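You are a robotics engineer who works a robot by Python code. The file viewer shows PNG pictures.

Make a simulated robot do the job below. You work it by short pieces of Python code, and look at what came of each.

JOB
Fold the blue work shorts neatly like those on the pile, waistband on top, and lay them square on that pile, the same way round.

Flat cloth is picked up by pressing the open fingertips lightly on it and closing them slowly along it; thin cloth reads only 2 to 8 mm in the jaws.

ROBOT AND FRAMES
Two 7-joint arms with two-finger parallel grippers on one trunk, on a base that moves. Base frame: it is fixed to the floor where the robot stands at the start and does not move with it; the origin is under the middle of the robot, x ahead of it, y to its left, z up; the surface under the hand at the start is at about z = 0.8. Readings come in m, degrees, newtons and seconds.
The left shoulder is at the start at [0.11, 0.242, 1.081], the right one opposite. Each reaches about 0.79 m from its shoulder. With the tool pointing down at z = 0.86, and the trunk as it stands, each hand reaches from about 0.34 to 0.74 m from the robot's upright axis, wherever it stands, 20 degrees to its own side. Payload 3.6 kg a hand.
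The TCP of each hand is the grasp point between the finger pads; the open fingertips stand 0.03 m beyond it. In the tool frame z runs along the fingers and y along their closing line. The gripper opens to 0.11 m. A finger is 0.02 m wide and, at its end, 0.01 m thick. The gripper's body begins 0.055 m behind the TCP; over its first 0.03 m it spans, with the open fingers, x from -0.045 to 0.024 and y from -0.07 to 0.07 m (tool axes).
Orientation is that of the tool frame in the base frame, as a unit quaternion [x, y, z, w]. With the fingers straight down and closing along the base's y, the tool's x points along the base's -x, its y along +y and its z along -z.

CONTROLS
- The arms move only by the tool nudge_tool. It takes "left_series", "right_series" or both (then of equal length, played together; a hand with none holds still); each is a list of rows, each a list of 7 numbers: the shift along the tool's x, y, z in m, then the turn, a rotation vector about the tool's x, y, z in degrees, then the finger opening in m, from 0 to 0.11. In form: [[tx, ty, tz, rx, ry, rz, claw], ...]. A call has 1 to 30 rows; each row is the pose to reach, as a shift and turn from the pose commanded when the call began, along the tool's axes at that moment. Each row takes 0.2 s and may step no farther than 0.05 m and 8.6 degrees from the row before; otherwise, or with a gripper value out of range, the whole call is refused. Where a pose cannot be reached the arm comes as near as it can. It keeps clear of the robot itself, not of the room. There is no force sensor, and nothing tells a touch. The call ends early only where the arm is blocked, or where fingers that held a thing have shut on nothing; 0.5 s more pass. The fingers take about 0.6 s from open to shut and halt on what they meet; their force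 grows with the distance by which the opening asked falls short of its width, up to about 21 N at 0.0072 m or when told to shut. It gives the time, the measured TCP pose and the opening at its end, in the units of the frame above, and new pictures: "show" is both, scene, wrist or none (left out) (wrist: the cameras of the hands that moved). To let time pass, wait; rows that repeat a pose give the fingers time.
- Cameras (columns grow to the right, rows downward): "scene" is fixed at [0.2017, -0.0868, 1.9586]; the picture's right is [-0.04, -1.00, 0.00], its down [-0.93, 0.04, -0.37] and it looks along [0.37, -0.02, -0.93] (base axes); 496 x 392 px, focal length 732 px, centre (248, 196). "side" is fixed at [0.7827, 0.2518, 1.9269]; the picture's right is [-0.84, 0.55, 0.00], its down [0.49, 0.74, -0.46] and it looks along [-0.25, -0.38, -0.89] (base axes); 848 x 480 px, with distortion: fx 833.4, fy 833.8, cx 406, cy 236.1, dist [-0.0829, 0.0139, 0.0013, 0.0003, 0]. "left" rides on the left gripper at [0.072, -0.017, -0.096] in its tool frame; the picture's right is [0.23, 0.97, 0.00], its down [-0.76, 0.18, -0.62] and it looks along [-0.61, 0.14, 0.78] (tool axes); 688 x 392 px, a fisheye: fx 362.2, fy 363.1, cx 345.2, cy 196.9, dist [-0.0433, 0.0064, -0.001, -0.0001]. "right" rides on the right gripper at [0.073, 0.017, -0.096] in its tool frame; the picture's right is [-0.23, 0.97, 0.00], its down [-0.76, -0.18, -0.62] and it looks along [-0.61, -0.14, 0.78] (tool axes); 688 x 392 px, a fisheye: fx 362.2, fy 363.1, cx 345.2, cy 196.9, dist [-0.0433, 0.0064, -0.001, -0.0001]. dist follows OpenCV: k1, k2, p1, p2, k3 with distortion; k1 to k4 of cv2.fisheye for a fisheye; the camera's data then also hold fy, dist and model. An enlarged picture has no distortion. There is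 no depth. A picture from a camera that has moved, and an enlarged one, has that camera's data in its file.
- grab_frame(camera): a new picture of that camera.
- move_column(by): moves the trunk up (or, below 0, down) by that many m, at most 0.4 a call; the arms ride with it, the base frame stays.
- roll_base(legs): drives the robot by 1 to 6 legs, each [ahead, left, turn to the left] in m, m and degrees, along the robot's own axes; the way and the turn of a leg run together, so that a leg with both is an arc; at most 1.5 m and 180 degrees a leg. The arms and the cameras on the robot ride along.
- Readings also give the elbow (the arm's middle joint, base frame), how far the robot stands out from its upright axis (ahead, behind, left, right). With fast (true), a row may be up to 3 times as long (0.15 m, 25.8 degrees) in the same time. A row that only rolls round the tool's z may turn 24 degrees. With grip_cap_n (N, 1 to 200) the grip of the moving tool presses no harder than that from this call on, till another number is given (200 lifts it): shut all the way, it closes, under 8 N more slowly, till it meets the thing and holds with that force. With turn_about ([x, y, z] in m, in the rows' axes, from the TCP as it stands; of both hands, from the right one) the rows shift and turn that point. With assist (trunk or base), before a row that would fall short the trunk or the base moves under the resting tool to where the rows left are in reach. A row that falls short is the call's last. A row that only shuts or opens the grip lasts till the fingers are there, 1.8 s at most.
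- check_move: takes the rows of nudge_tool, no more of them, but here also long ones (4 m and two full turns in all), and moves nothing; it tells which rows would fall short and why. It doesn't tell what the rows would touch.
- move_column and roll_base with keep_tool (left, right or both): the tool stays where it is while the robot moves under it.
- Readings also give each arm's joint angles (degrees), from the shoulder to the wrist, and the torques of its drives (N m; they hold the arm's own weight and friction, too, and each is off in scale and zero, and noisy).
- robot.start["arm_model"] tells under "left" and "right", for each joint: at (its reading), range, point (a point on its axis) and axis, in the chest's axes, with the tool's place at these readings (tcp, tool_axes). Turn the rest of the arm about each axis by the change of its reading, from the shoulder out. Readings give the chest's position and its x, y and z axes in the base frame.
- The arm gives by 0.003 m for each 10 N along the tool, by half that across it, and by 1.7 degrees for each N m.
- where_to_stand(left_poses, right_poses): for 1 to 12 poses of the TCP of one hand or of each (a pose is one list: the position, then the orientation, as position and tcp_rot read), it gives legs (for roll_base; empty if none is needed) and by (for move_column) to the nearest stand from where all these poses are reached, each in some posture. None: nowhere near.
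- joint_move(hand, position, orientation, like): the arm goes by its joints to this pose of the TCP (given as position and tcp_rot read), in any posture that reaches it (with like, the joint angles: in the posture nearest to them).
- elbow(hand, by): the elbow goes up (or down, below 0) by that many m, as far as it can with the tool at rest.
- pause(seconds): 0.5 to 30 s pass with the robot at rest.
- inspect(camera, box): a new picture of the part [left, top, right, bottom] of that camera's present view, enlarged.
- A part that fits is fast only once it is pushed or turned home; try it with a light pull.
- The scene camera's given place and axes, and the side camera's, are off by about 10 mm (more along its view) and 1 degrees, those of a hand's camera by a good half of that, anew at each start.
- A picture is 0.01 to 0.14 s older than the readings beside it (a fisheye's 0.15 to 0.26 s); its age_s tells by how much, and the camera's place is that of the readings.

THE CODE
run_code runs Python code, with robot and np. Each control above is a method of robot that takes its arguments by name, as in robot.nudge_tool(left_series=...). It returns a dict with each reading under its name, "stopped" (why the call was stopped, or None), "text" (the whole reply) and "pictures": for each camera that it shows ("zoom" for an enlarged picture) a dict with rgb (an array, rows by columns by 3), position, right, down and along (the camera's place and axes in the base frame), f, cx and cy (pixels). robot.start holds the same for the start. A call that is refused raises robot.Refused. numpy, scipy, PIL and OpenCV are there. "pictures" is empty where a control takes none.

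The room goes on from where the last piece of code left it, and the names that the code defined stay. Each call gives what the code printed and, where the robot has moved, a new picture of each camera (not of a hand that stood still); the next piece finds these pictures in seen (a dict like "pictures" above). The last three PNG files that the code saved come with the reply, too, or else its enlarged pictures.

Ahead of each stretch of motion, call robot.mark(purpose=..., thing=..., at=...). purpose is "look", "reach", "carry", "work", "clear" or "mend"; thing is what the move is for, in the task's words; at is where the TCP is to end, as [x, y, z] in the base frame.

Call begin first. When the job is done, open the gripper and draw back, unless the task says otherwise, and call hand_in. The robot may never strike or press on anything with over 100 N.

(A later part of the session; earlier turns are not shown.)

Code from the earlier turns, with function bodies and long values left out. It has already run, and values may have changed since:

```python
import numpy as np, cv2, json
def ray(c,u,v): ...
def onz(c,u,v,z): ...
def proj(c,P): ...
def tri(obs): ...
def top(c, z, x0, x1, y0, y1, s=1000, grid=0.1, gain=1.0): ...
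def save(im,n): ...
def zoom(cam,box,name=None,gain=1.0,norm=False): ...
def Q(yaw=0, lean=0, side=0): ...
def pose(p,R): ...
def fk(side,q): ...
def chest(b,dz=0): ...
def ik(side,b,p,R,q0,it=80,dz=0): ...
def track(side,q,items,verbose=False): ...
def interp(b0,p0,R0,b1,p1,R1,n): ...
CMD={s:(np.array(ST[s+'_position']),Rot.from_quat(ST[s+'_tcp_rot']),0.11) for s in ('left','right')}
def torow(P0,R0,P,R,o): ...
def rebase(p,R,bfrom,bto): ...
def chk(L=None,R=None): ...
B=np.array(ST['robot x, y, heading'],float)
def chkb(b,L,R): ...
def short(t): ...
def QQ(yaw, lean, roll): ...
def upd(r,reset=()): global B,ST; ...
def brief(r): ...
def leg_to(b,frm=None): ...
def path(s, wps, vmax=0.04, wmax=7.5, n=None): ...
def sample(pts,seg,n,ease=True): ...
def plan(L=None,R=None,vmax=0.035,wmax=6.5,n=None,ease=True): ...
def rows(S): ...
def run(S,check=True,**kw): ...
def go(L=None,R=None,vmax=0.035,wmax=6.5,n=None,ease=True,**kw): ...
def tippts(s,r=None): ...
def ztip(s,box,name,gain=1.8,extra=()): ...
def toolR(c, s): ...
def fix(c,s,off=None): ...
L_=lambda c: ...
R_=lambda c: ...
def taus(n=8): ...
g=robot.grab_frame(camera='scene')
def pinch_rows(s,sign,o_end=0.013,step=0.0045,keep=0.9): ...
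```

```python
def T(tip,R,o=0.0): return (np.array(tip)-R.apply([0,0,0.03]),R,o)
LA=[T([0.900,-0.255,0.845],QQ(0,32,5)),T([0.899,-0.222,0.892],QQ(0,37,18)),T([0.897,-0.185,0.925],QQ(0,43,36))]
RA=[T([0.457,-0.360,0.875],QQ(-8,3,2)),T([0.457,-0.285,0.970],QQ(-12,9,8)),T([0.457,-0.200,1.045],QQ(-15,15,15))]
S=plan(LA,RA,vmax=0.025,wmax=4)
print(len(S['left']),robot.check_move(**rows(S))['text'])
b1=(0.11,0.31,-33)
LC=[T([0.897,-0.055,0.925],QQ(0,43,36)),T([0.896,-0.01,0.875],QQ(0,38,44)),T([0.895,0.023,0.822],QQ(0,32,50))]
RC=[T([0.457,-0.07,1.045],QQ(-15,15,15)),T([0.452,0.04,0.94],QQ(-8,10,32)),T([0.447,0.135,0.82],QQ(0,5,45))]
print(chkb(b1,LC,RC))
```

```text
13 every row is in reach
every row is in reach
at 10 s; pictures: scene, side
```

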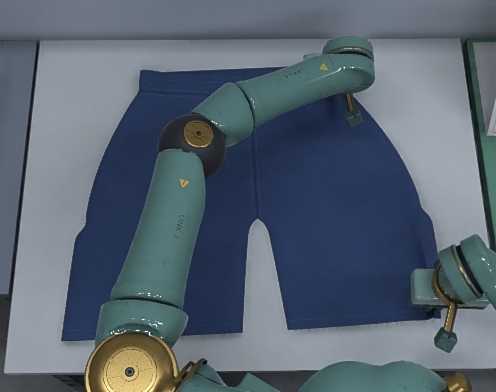

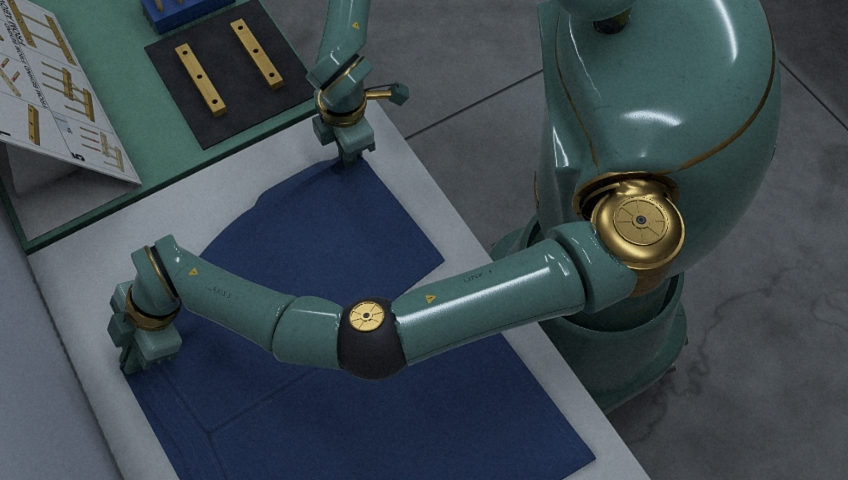

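```python
robot.mark(purpose='work',thing='blue work shorts: fold the right half over the left',at=[0.88,0.04,0.84])
LA=[T([0.900,-0.250,0.842],QQ(0,32,5)),T([0.899,-0.216,0.886],QQ(0,37,18)),T([0.897,-0.180,0.922],QQ(0,43,36))]
RA=[T([0.457,-0.355,0.870],QQ(-8,3,2)),T([0.457,-0.278,0.965],QQ(-12,9,8)),T([0.457,-0.195,1.042],QQ(-15,15,15))]
r=go(LA,RA,vmax=0.022,wmax=4)
```

```text
t 13.6 stopped None base [0.102, -0.1087, -33.1] chest [0.1784, -0.1593, 1.0854]
  left [0.876, -0.1674, 0.9403] open 0.0054 q [106.0, 63.8, -96.5, 98.1, 62.4, -52.1, 114.8] tau [12.42, 0.43, 9.23, -1.31, -0.5, 0.36, 0.27]
  right [0.4495, -0.1848, 1.07] open 0.005 q [135.2, -17.1, -78.2, 94.5, -127.5, 133.1, -137.1] tau [10.28, 5.78, 6.24, -2.79, -0.09, -0.01, 0.16]
  err left [-0.5 -0.3  0.5] 0.34
  err right [0.  0.8 0.5] 0.4
at 14 s; pictures: scene, right, left, side
```

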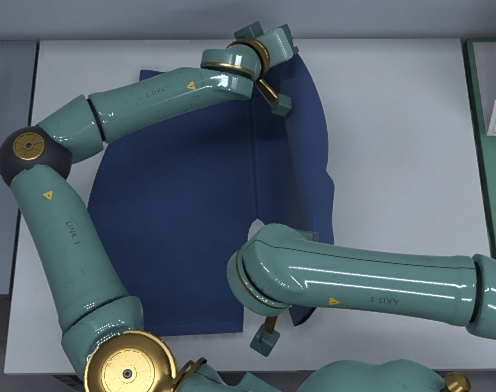

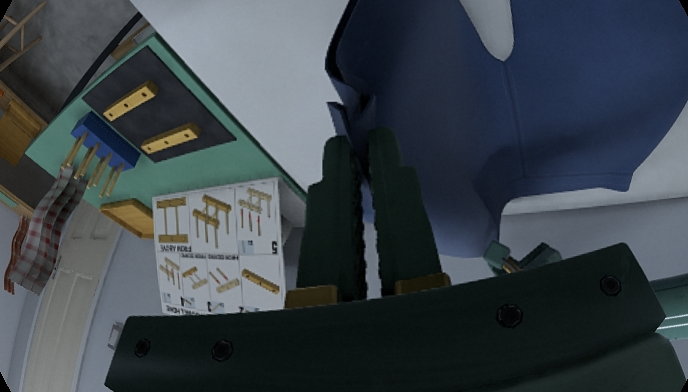

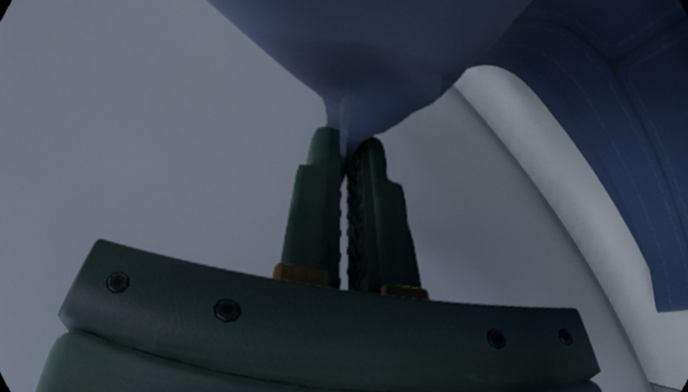

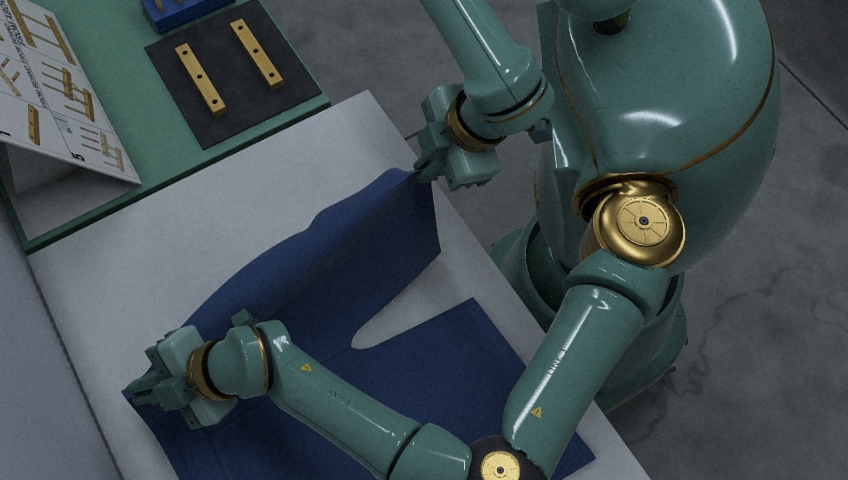

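```python
def ride(b,keep=None):
    b_old=B.copy()
    kw={'keep_tool':keep} if keep else {}
    r=robot.roll_base(legs=[leg_to(b)],**kw);upd(r,('left','right'));brief(r)
    if r['stopped']: print(r['text'])
    return r
r=ride((0.102,0.012,B[2]))
for s in ('left','right'): print(s,'tip',(CMD[s][0]+CMD[s][1].apply([0,0,0.03])).round(3))
```

```text
t 16.8 stopped None base [0.1, 0.013, -33.0] chest [0.1783, -0.0374, 1.0853]
  left [0.876, -0.0462, 0.9406] open 0.0054 q [105.9, 63.9, -96.4, 98.1, 62.4, -51.8, 114.7] tau [12.74, 0.33, 9.01, -1.72, -0.47, 0.36, 0.19]
  right [0.4493, -0.064, 1.0699] open 0.005 q [135.2, -17.0, -78.2, 94.6, -127.5, 133.1, -137.0] tau [10.88, 5.22, 5.67, -3.26, -0.04, 0.11, 0.11]
left tip [ 0.896 -0.059  0.923]
right tip [ 0.457 -0.073  1.042]
at 17 s; pictures: scene, right, left, side
```

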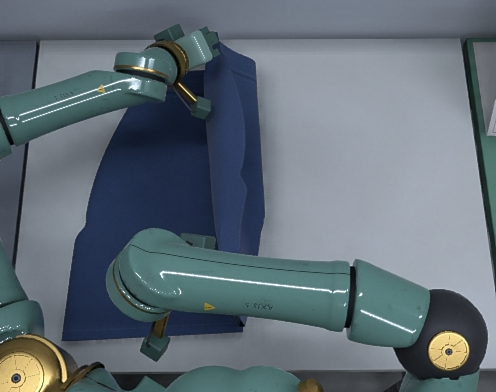

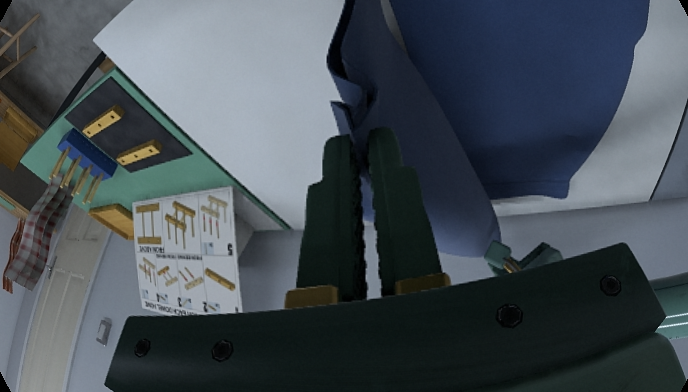

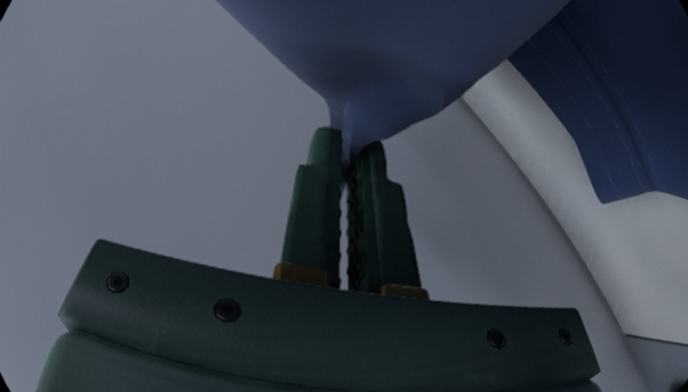

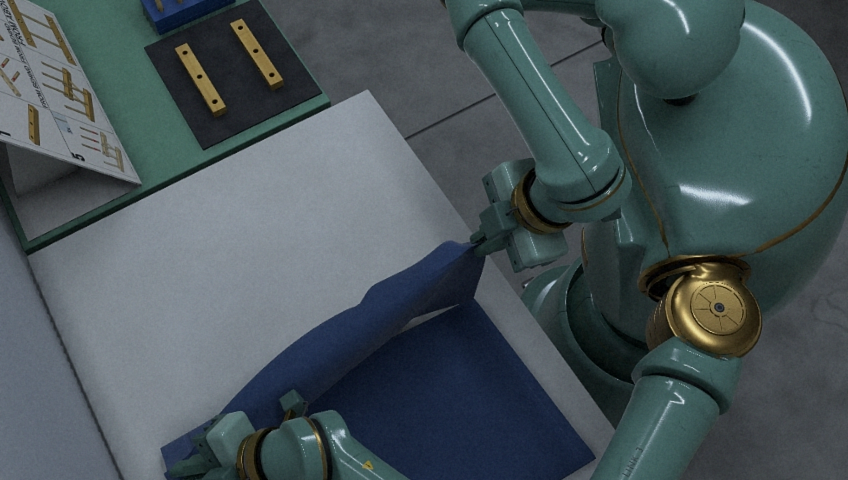

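```python
r=ride((0.105,0.31,B[2]),keep='both')
for s in ('left','right'): print(s,'tip',(CMD[s][0]+CMD[s][1].apply([0,0,0.03])).round(3))
```

```text
t 24.9 stopped None base [0.105, 0.3074, -33.2] chest [0.1824, 0.2578, 1.0866]
  left [0.8747, -0.049, 0.9401] open 0.0054 q [102.3, 5.4, -91.6, 36.1, 67.1, -51.6, 108.4] tau [19.83, 0.31, 4.96, -1.31, -0.47, 0.35, 0.27]
  right [0.4483, -0.0664, 1.0696] open 0.005 q [130.6, 32.2, -88.0, 114.0, -129.2, 123.3, -162.6] tau [13.78, -0.68, 6.15, -2.84, -0.2, -0.11, 0.12]
left tip [ 0.895 -0.062  0.922]
right tip [ 0.456 -0.076  1.042]
at 25 s; pictures: scene, side
```

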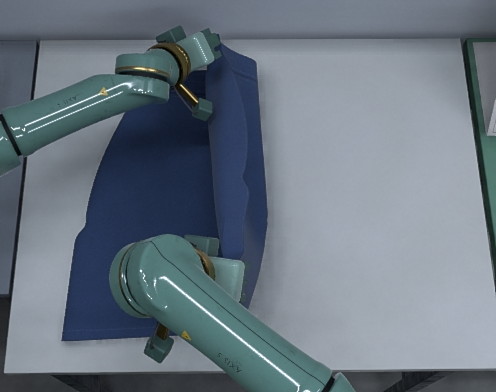

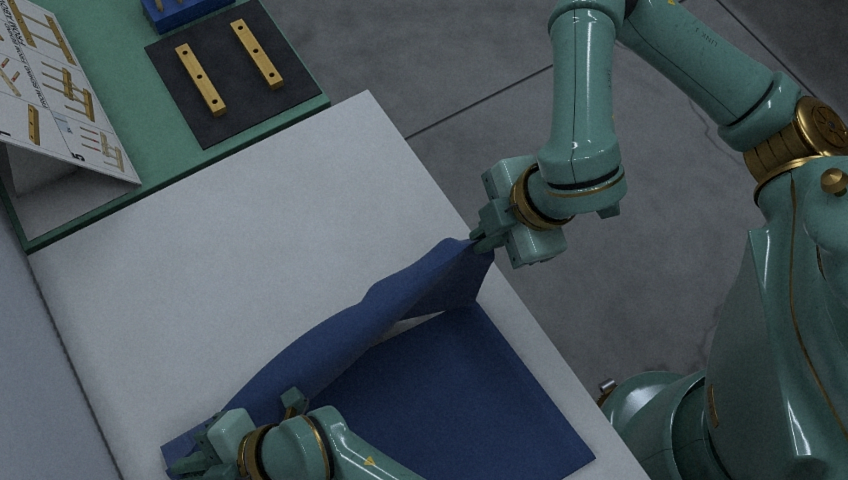

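```python
zs=zoom('side',[340,200,560,400],'a.png',2.0)
zr=zoom('right',[230,0,500,200],'b.png',2.2)
zc=zoom('scene',[150,180,330,360],'c.png',1.8)
```

```text
at 26 s; pictures: a.png, b.png, c.png
```

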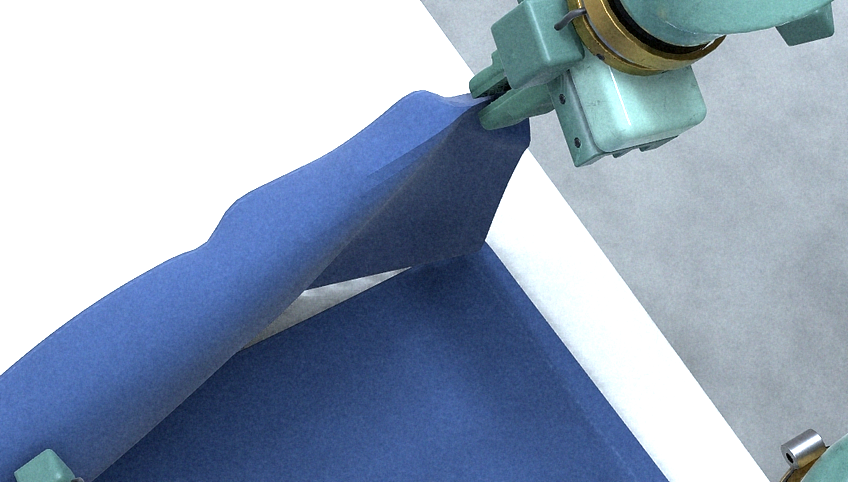

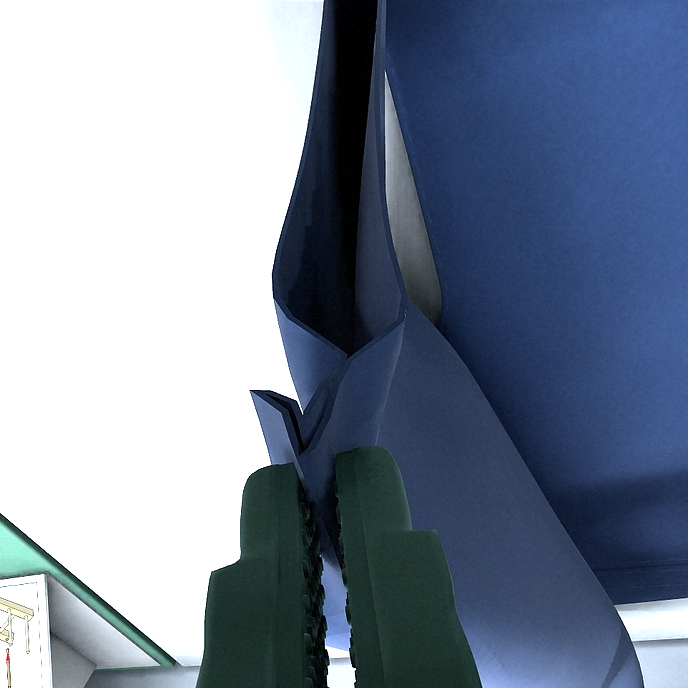

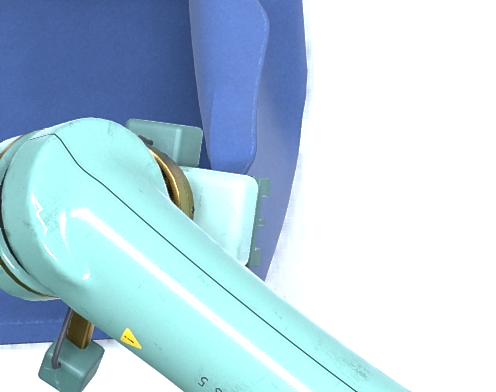

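```python
for rl,rr in ((58,55),(55,50),(50,45)):
    LC=[T([0.896,-0.04,0.905],QQ(0,41,42)),T([0.896,-0.008,0.875],QQ(0,37,48)),T([0.896,0.012,0.852],QQ(0,34,rl-4)),T([0.896,0.024,0.835],QQ(0,31,rl))]
    RC=[T([0.455,-0.035,1.0],QQ(-12,13,24)),T([0.453,0.04,0.93],QQ(-7,10,37)),T([0.452,0.10,0.872],QQ(-3,7,rr-6)),T([0.451,0.135,0.832],QQ(0,5,rr))]
    S=plan(LC,RC,vmax=0.025,wmax=5)
    t=robot.check_move(**rows(S))['text'];print(rl,rr,len(S['left']),t[:200])
    if 'every row' in t: break
r=run(S)
```

```text
58 55 13 right hand would fall short: row 12, 13 (row 12: joint 2, 5 at its end (1 is at the shoulder); short by 0.02 m and 3.0 degrees; no clear posture reaches the last pose from here; it does with the base 
55 50 13 right hand would fall short: row 13 (row 13: joint 2, 5 at its end (1 is at the shoulder); short by 0.018 m and 3.0 degrees; the last pose is in reach with the trunk moved by 0.1 m; with assist the ro
50 45 13 every row is in reach
t 28.9 stopped None base [0.105, 0.3073, -33.2] chest [0.1828, 0.2582, 1.0869]
  left [0.881, 0.0446, 0.852] open 0.0054 q [93.2, 30.6, -93.8, 61.4, 64.3, -27.1, 107.0] tau [17.84, 0.59, 7.72, -1.33, -0.1, 0.55, 0.19]
  right [0.4485, 0.1557, 0.8538] open 0.005 q [106.7, -23.6, -108.3, 95.0, -163.8, 153.3, -162.2] tau [10.64, -0.59, 5.54, -0.58, 0.16, 0.2, 0.1]
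  err left [0.5 0.9 0.5] 0.21
  err right [ 0.1 -0.4  0.7] 0.2
at 29 s; pictures: scene, right, left, side
```

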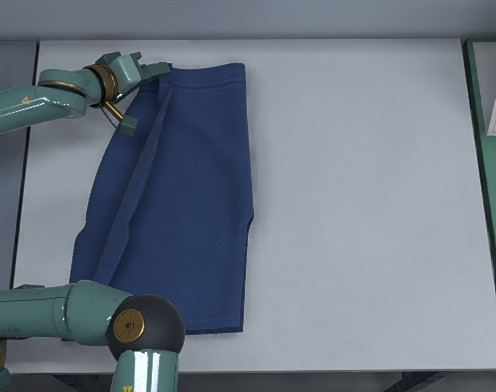

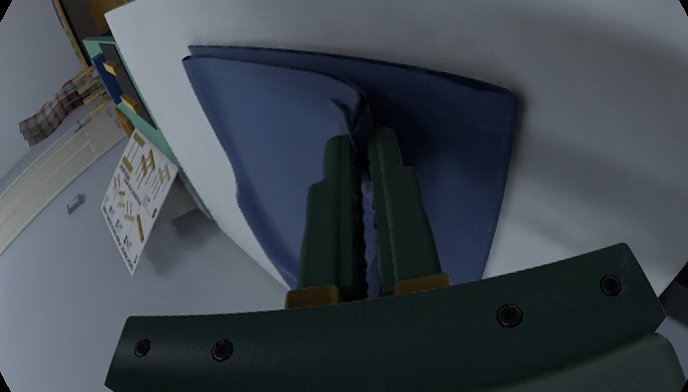

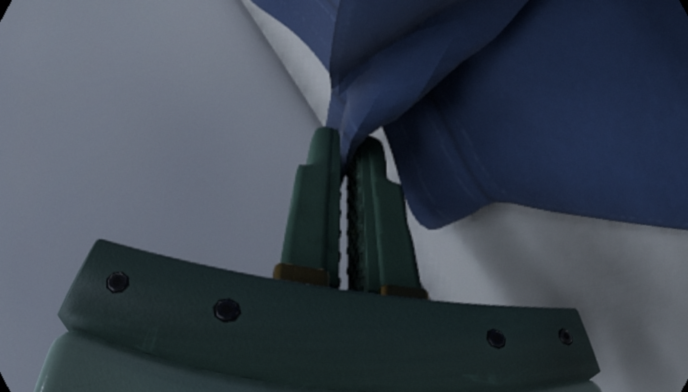

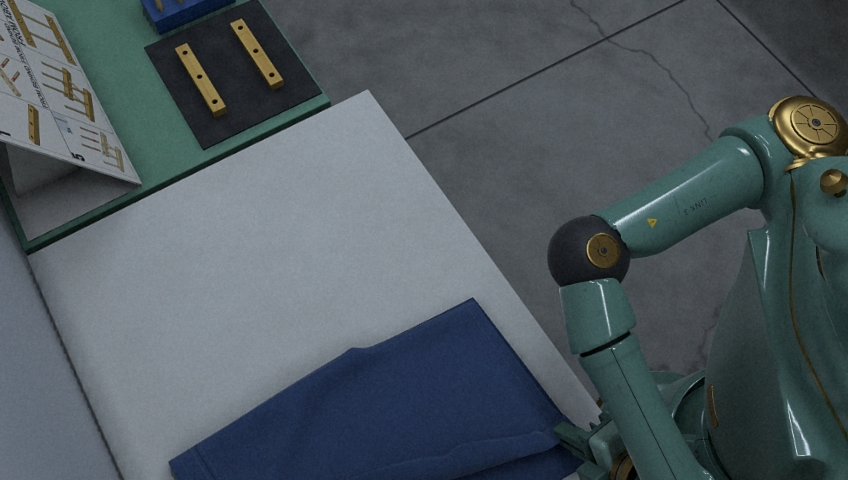

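```python
zs=zoom('scene',[40,40,300,340],'a.png',1.8)
zr=zoom('right',[230,30,470,270],'b.png',2.2)
zl=zoom('left',[280,0,520,200],'c.png',2.4)
```

```text
at 29 s; pictures: a.png, b.png, c.png
```

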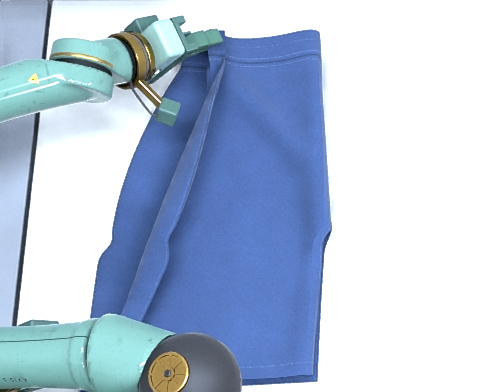

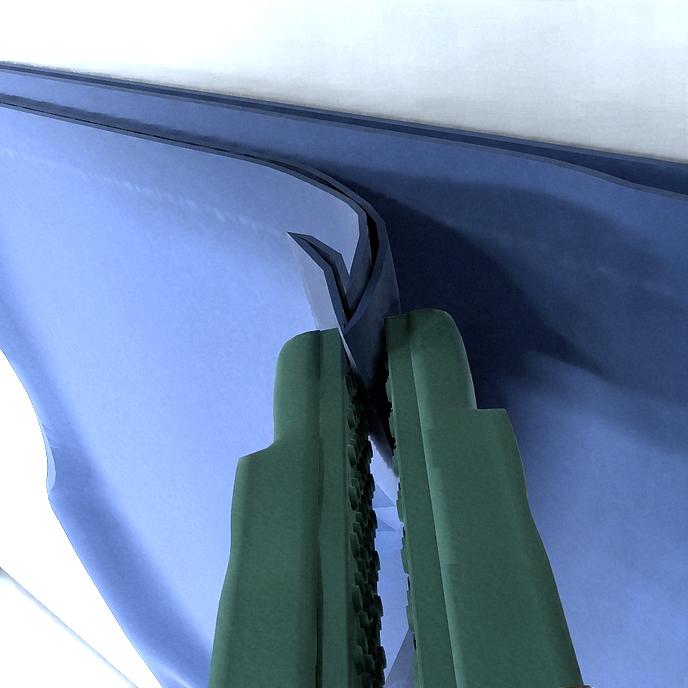

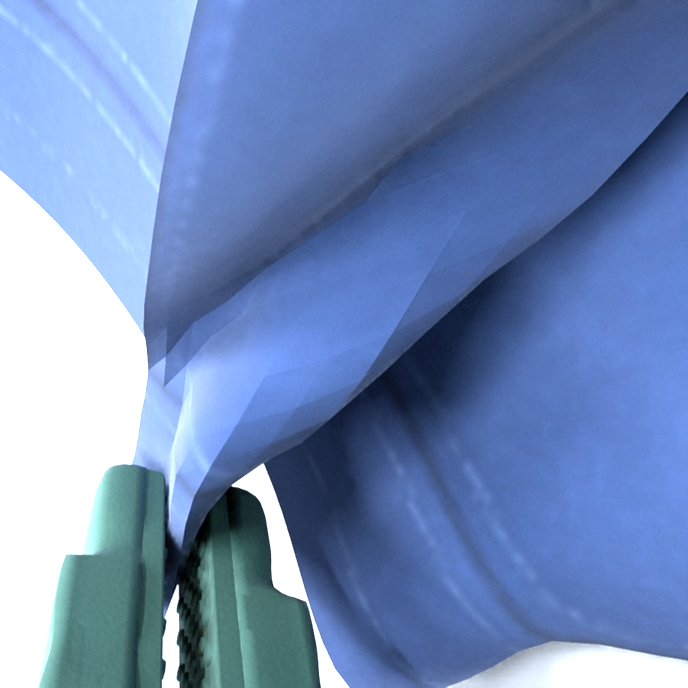

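```python
def open_rows(s,sign,o_end,n,extra=(0,0,0)):
    P,R,o=CMD[s]; o=0.005; ax=R.apply([0,1,0])*sign
    return [(P+ax*(o_end-o)*k/n/2+np.array(extra)*k/n,R,o+(o_end-o)*k/n) for k in range(1,n+1)]
robot.mark(purpose='clear',thing='blue work shorts',at=[0.88,0.03,0.88])
r=run({'left':open_rows('left',-1,0.075,4,(0,0.006,0)),'right':open_rows('right',-1,0.075,4,(0,0.004,0))})
zs=zoom('scene',[40,40,300,340],'a.png',1.8)
```

```text
t 30.7 stopped None base [0.105, 0.3074, -33.2] chest [0.1822, 0.2583, 1.0874]
  left [0.8809, 0.0277, 0.8783] open 0.0749 q [95.9, 28.2, -93.6, 59.3, 69.5, -29.9, 104.5] tau [18.32, 0.15, 7.45, -0.82, -0.15, 0.67, 0.24]
  right [0.4481, 0.1355, 0.8783] open 0.0752 q [112.1, -20.0, -107.1, 99.2, -157.2, 149.7, -159.8] tau [12.16, 1.45, 5.67, -1.04, -0.02, 0.14, 0.09]
  err left [ 0.4  0.5 -0. ] 0.09
  err right [-0.3  0.1  0.4] 0.29
at 31 s; pictures: scene, right, left, side, a.png
```

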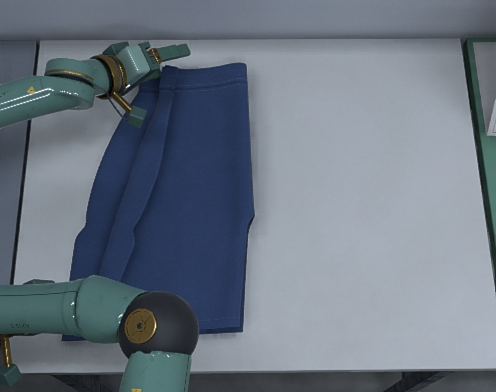

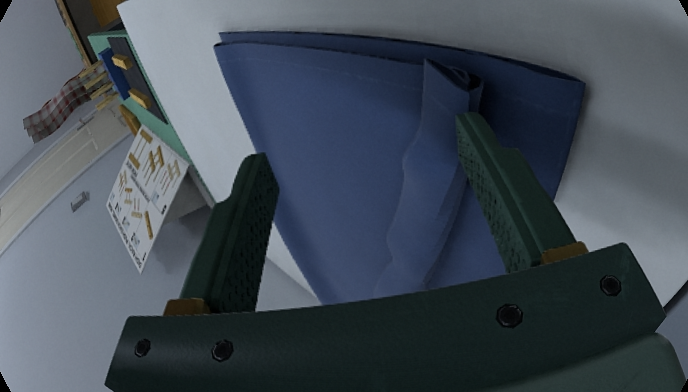

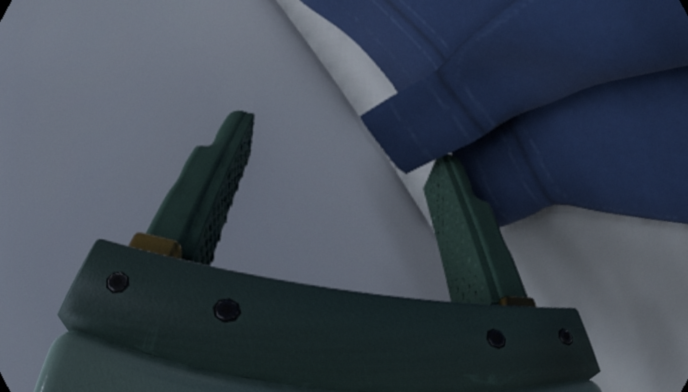

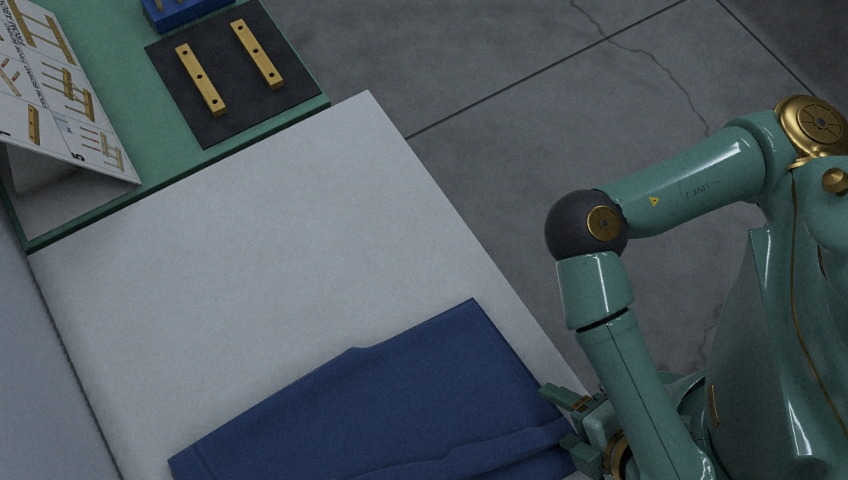

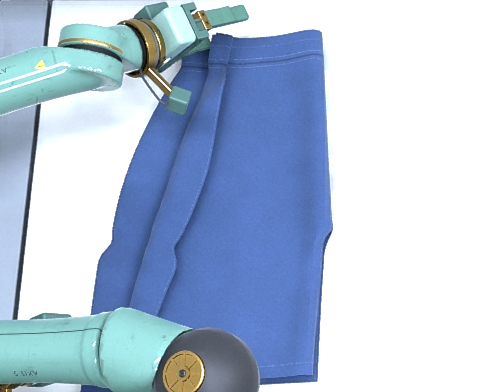

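```python
zr=zoom('right',[380,20,560,200],'a.png',2.2)
zl=zoom('left',[320,0,580,260],'b.png',2.4)
zs=zoom('scene',[40,40,300,340])
save(top(zs,0.815,0.38,0.97,-0.2,0.28,s=1500,grid=0.05,gain=1.7),'c.png')
for s in ('left','right'): print(s,tippts(s).round(3))
```

```text
left [[ 0.888 -0.02   0.887]
 [ 0.888 -0.026  0.895]
 [ 0.905 -0.019  0.901]
 [ 0.905 -0.012  0.894]
 [ 0.888  0.028  0.83 ]
 [ 0.888  0.035  0.822]
 [ 0.905  0.043  0.829]
 [ 0.905  0.036  0.836]]
right [[0.441 0.087 0.883]
 [0.441 0.08  0.89 ]
 [0.461 0.081 0.891]
 [0.461 0.088 0.884]
 [0.441 0.141 0.83 ]
 [0.441 0.148 0.823]
 [0.461 0.149 0.824]
 [0.461 0.142 0.831]]
at 31 s; pictures: a.png, b.png, c.png
```

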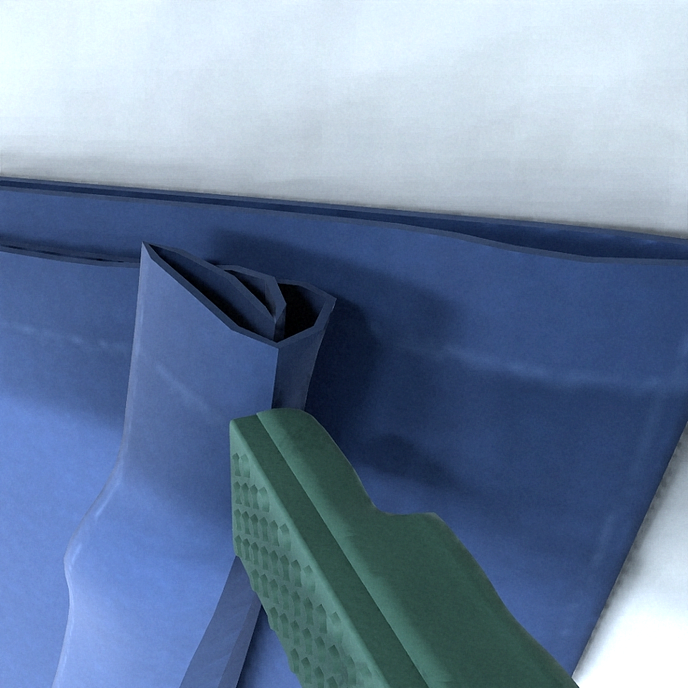

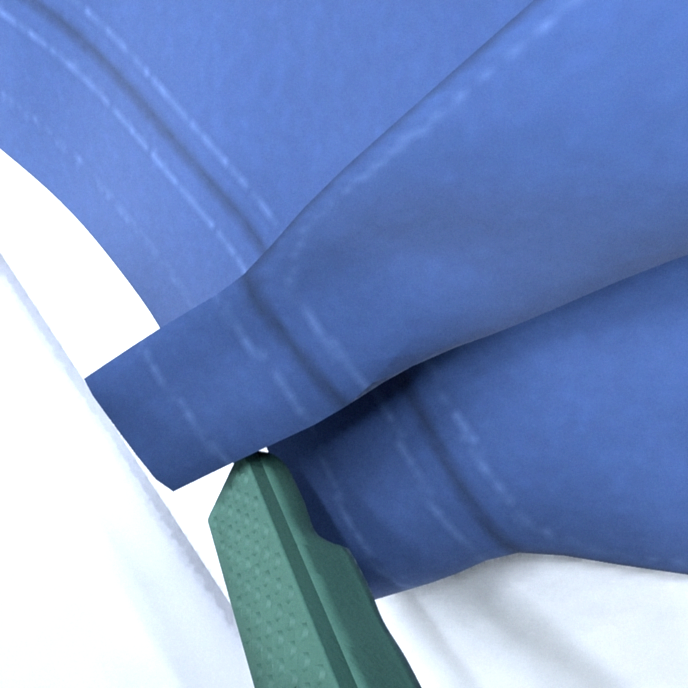

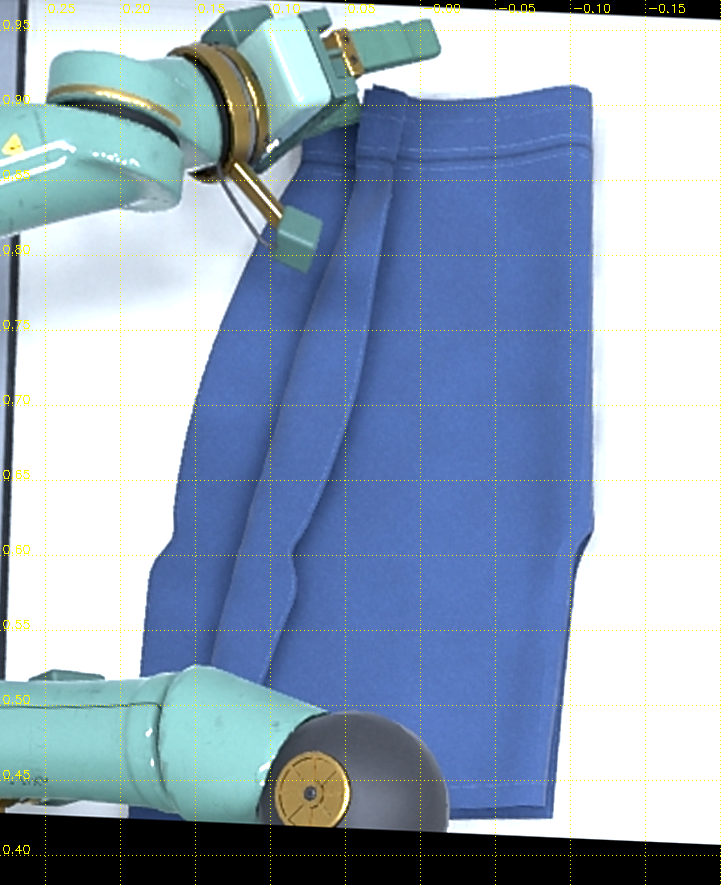

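```python
zsd=zoom('side',[330,380,600,480],'a.png',2.2)
c3=dict(seen)
zr=zoom('right',[380,20,560,200]);zs=zoom('scene',[40,40,300,340])
def Sfix(c):
    d=dict(c);d['position']=np.array(c['position'])+[0.006,-0.005,0];return d
print('notch',tri([(R_(zr),66,562),(Sfix(zs),177,268)]))
for z in (0.812,0.82,0.83): print(z,onz(R_(zr),66,562,z).round(3),onz(Sfix(zs),177,268,z).round(3),onz(R_(zr),143,243,z).round(3))
RL=lambda yaw,lean,roll:QQ(yaw,lean,roll)
Lw=[T([0.85,0.02,0.875],QQ(-5,28,25),0.03),T([0.775,-0.005,0.85],QQ(-10,22,0),0.012),T([0.772,0.0,0.814],QQ(-10,22,-5),0.012),T([0.785,0.08,0.814],QQ(-10,22,-5),0.012),T([0.792,0.135,0.822],QQ(-10,22,-5),0.012)]
Rw=[T([0.49,0.10,0.875],QQ(-5,5,22),0.03),T([0.56,0.05,0.85],QQ(-15,5,-5),0.012),T([0.562,0.055,0.814],QQ(-15,5,-12),0.012),T([0.57,0.14,0.814],QQ(-15,5,-12),0.012),T([0.575,0.20,0.822],QQ(-15,5,-12),0.012)]
S=plan(Lw,Rw,vmax=0.02);print(len(S['left']),robot.check_move(**rows(S))['text'])
```

```text
notch (array([0.56958888, 0.06561575, 0.77408199]), [0.027572470718062018, 0.02757247071806193])
0.812 [0.497 0.093 0.812] [0.581 0.077 0.812] [0.429 0.117 0.812]
0.82 [0.488 0.1   0.82 ] [0.579 0.076 0.82 ] [0.425 0.122 0.82 ]
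0.83 [0.477 0.109 0.83 ] [0.575 0.074 0.83 ] [0.42  0.129 0.83 ]
18 every row is in reach
at 31 s; pictures: scene, side, a.png
```

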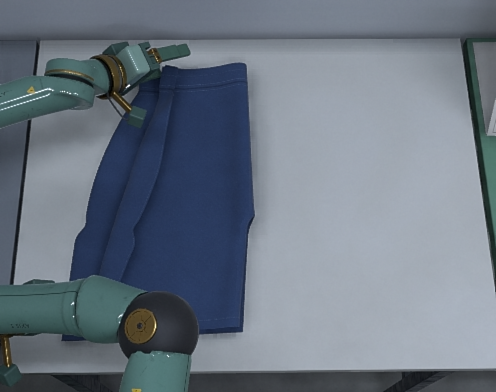

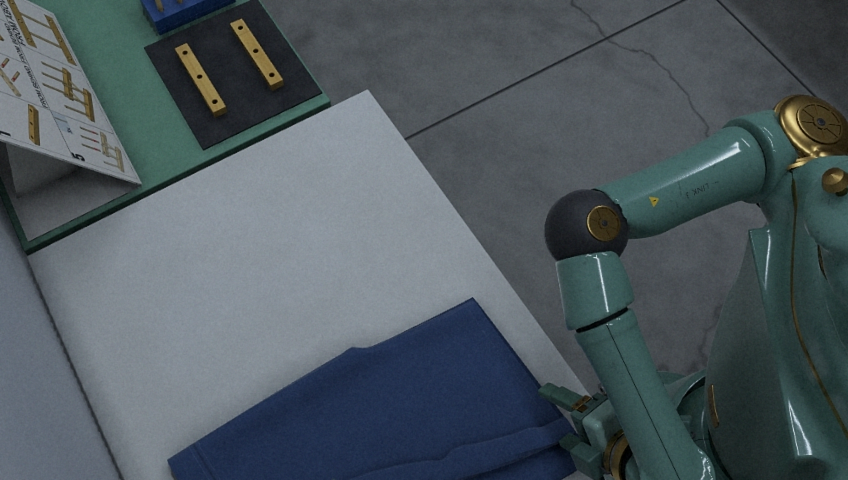

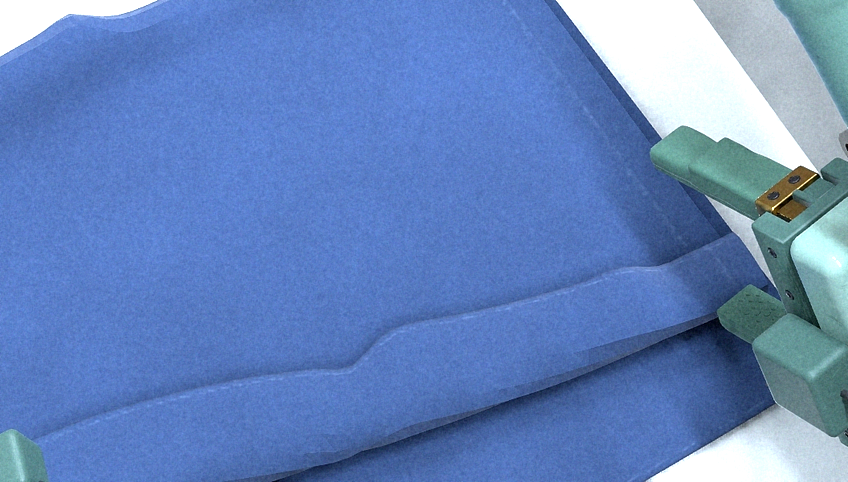

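```python
robot.mark(purpose='mend',thing='blue work shorts: stroke the curled side seam open',at=[0.57,0.2,0.85])
Lw=[T([0.872,0.026,0.888],QQ(-2,29,36),0.055),T([0.79,0.0,0.858],QQ(-10,23,5),0.014),T([0.772,0.0,0.828],QQ(-10,22,-5),0.012),T([0.772,0.001,0.8155],QQ(-10,22,-5),0.012)]
Rw=[T([0.47,0.122,0.885],QQ(-3,5,32),0.055),T([0.55,0.06,0.858],QQ(-15,5,0),0.014),T([0.562,0.052,0.828],QQ(-15,5,-12),0.012),T([0.562,0.053,0.8145],QQ(-15,5,-12),0.012)]
r=go(Lw,Rw,vmax=0.025)
zr=zoom('right',[250,30,470,250],'a.png',2.2);zl=zoom('left',[240,20,460,240],'b.png',2.2)
```

```text
t 34.1 stopped None base [0.105, 0.3073, -33.2] chest [0.1828, 0.258, 1.0858]
  left [0.7608, 0.0022, 0.844] open 0.0126 q [103.5, 2.2, -103.8, 43.6, 103.9, -89.6, 94.0] tau [18.96, 0.19, 5.33, -1.97, -0.27, 0.02, 0.13]
  right [0.5595, 0.0485, 0.8444] open 0.0133 q [92.9, 11.2, -83.5, 85.4, -127.3, 99.5, -155.3] tau [16.93, -1.6, 6.57, 0.57, 0.22, -0.13, 0.08]
  err left [-0.1  1.7  0.6] 0.26
  err right [0.  1.1 0.5] 0.19
at 34 s; pictures: scene, right, left, side, a.png, b.png
```

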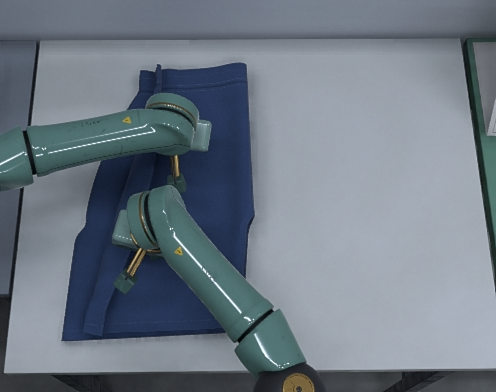

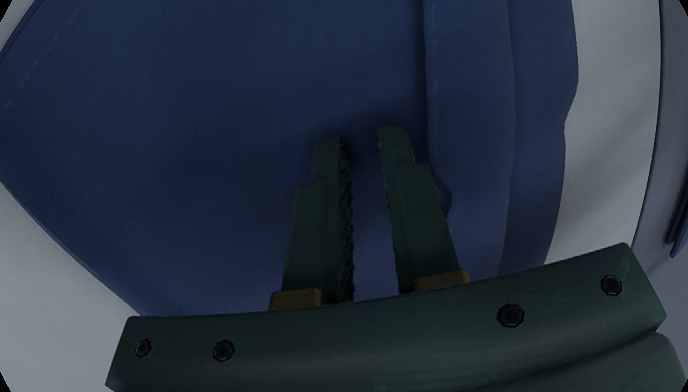

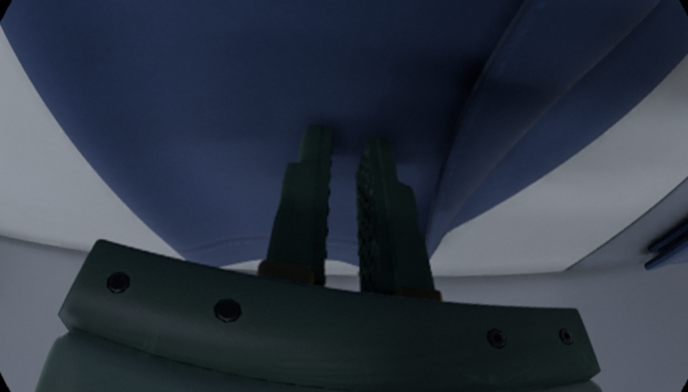

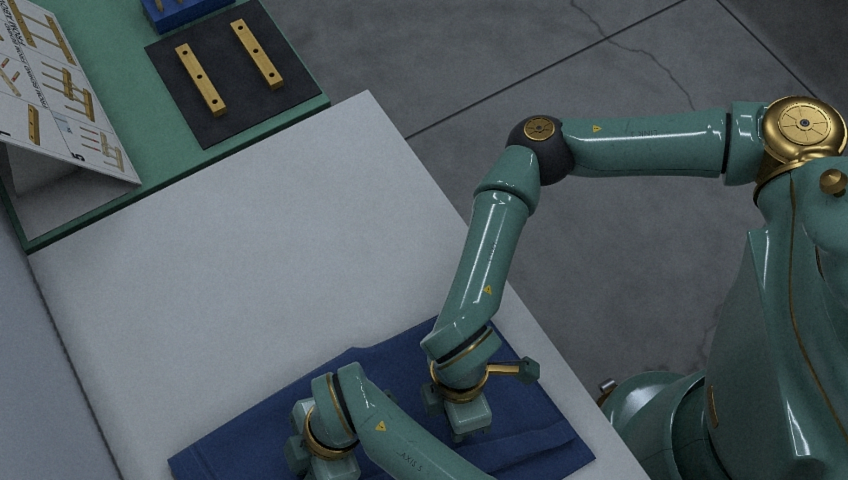

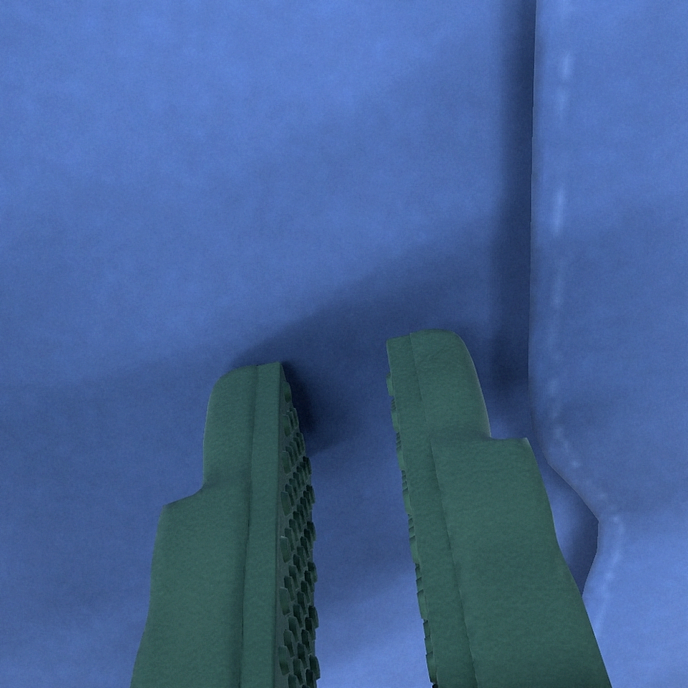

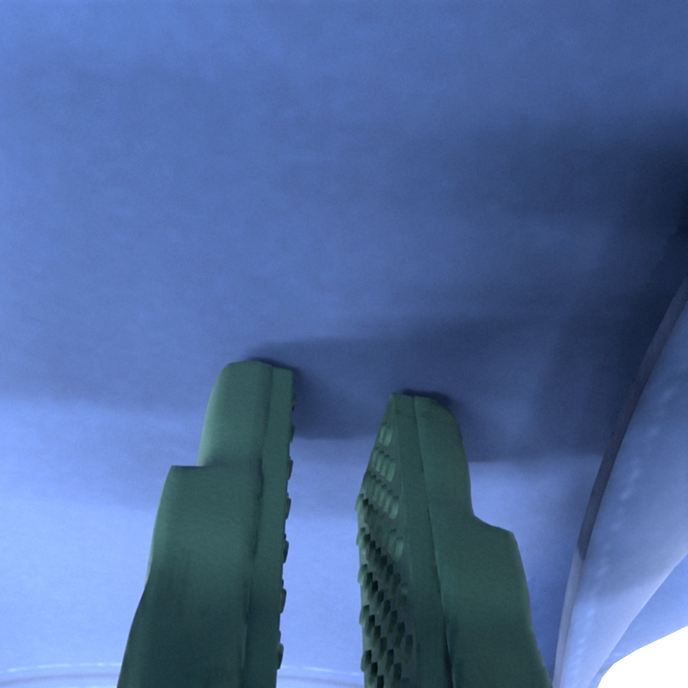

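```python
Lw=[T([0.779,0.045,0.817],QQ(-10,22,-6),0.012),T([0.786,0.085,0.819],QQ(-8,22,-6),0.012),T([0.792,0.135,0.828],QQ(-5,21,-6),0.012)]
Rw=[T([0.566,0.10,0.816],QQ(-15,5,-12),0.012),T([0.570,0.145,0.818],QQ(-15,5,-12),0.012),T([0.574,0.195,0.828],QQ(-15,5,-12),0.012)]
r=go(Lw,Rw,vmax=0.016)
```

```text
t 36.4 stopped None base [0.105, 0.3073, -33.2] chest [0.1827, 0.258, 1.0858]
  left [0.781, 0.1342, 0.8568] open 0.0126 q [110.3, 28.1, -108.5, 77.5, 103.8, -92.0, 107.0] tau [16.56, -0.25, 7.26, -2.31, -0.23, -0.09, 0.21]
  right [0.5714, 0.1909, 0.8578] open 0.0133 q [92.8, -8.9, -83.3, 78.0, -132.2, 102.0, -143.8] tau [14.64, -1.95, 6.28, 1.21, 0.11, -0.27, 0.12]
  err left [-0.3  1.2  0.8] 0.38
  err right [-0.1  1.5  0.4] 0.19
at 36 s; pictures: scene, right, left, side
```

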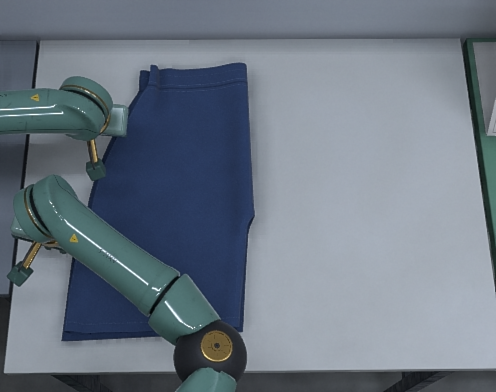

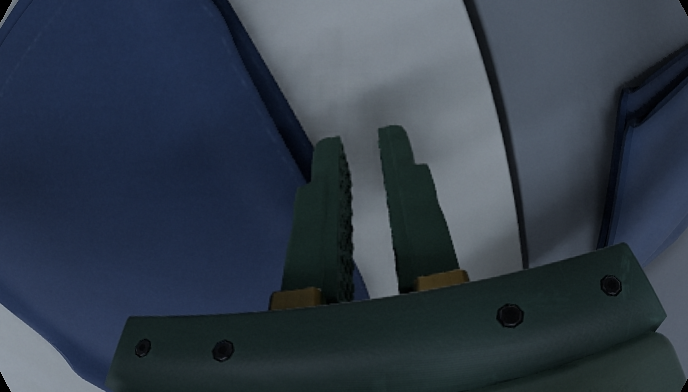

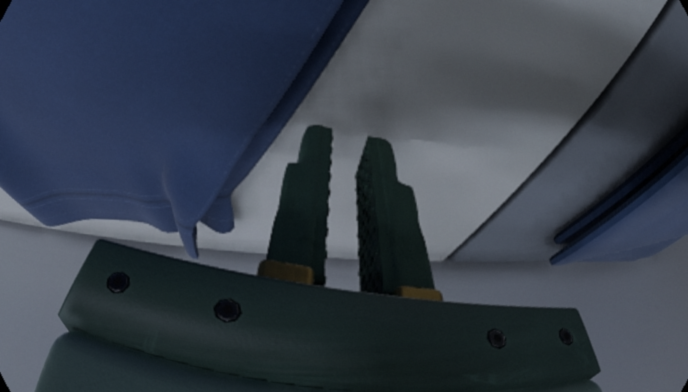

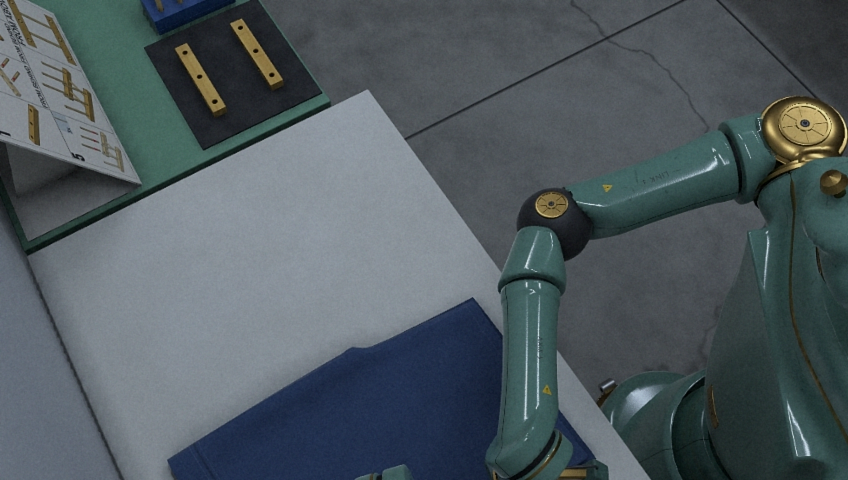

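```python
P4=dict(seen)
zl=zoom('left',[120,150,280,290],'a.png',2.4)
zlp=zoom('left',[500,40,688,300],'b.png',2.4)
zrp=zoom('right',[520,0,688,280],'c.png',2.4)
```

```text
at 36 s; pictures: a.png, b.png, c.png
```

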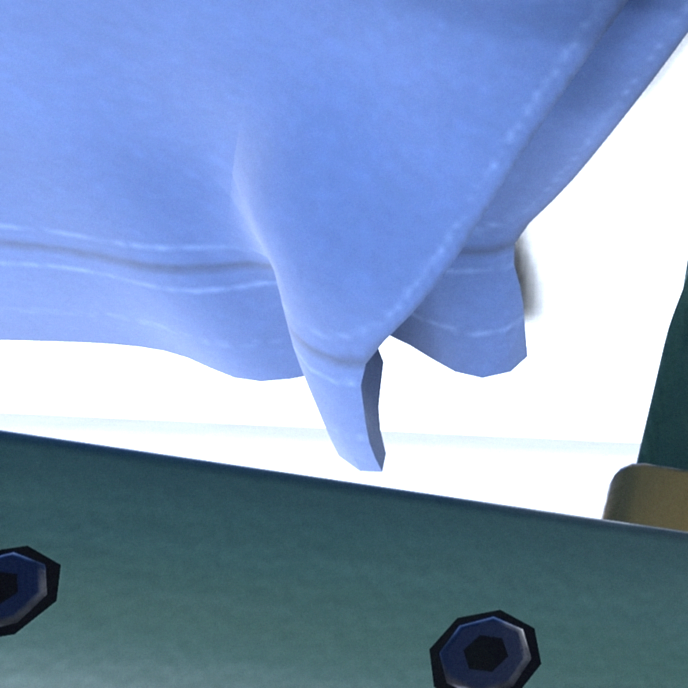

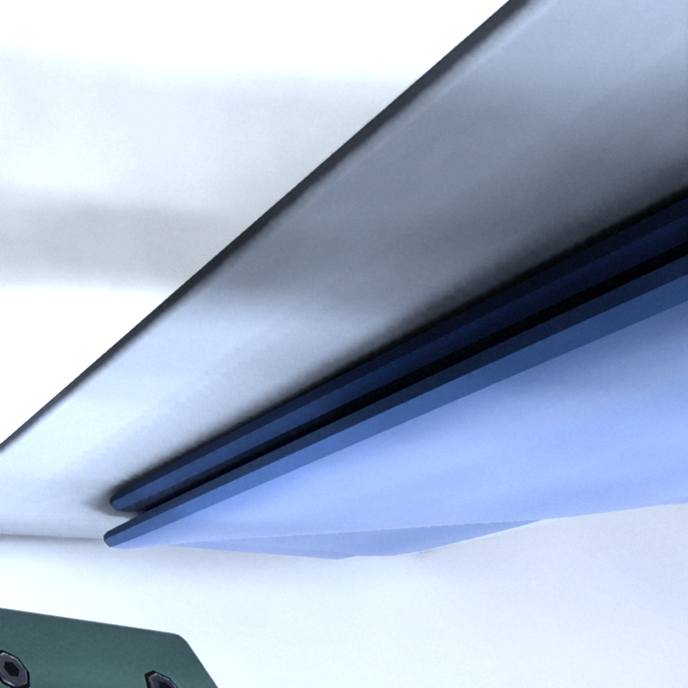

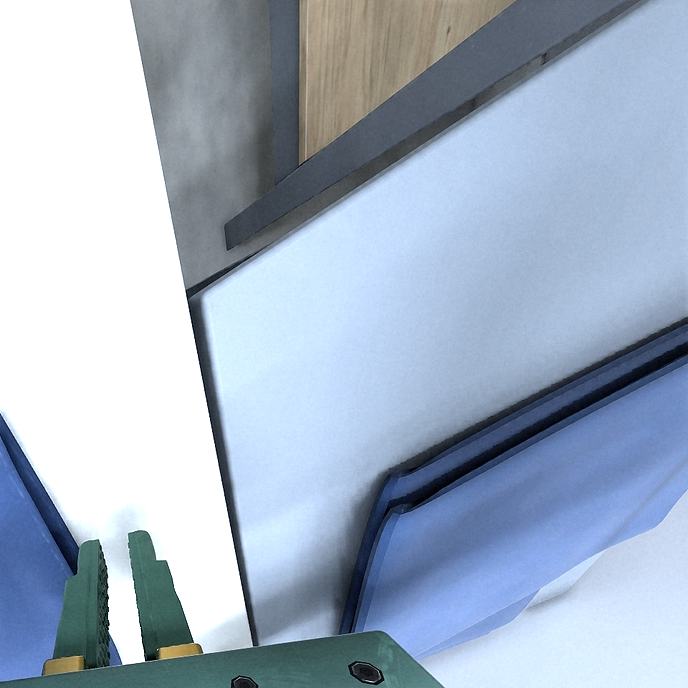

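```python
robot.mark(purpose='look',thing='the pile of folded shorts',at=[0.76,0.28,1.04])
r=go([([0.775,0.19,0.92],QQ(-3,19,-4),0.02),([0.76,0.28,1.04],QQ(0,15,0),0.03)],[([0.575,0.17,0.90],QQ(-17,7,-8),0.02),([0.60,0.02,0.97],QQ(-25,12,0),0.04)])
P5=dict(seen)
zp=zoom('left',[380,0,688,300],'a.png',2.0)
```

```text
t 38.5 stopped None base [0.105, 0.3074, -33.2] chest [0.1825, 0.2581, 1.0866]
  left [0.76, 0.2817, 1.0406] open 0.0284 q [136.6, 54.2, -107.6, 97.8, 131.5, -112.5, 110.8] tau [12.53, -4.19, 7.57, -2.98, -0.05, -0.07, 0.23]
  right [0.5996, 0.0209, 0.9709] open 0.04 q [111.3, 5.4, -85.2, 78.1, -131.6, 111.4, -152.1] tau [17.32, -0.06, 6.23, -1.03, -0.06, -0.16, 0.1]
  err left [0.  1.7 0.6] 0.24
  err right [-0.4  0.9  0.9] 0.29
at 39 s; pictures: scene, right, left, side, a.png
```

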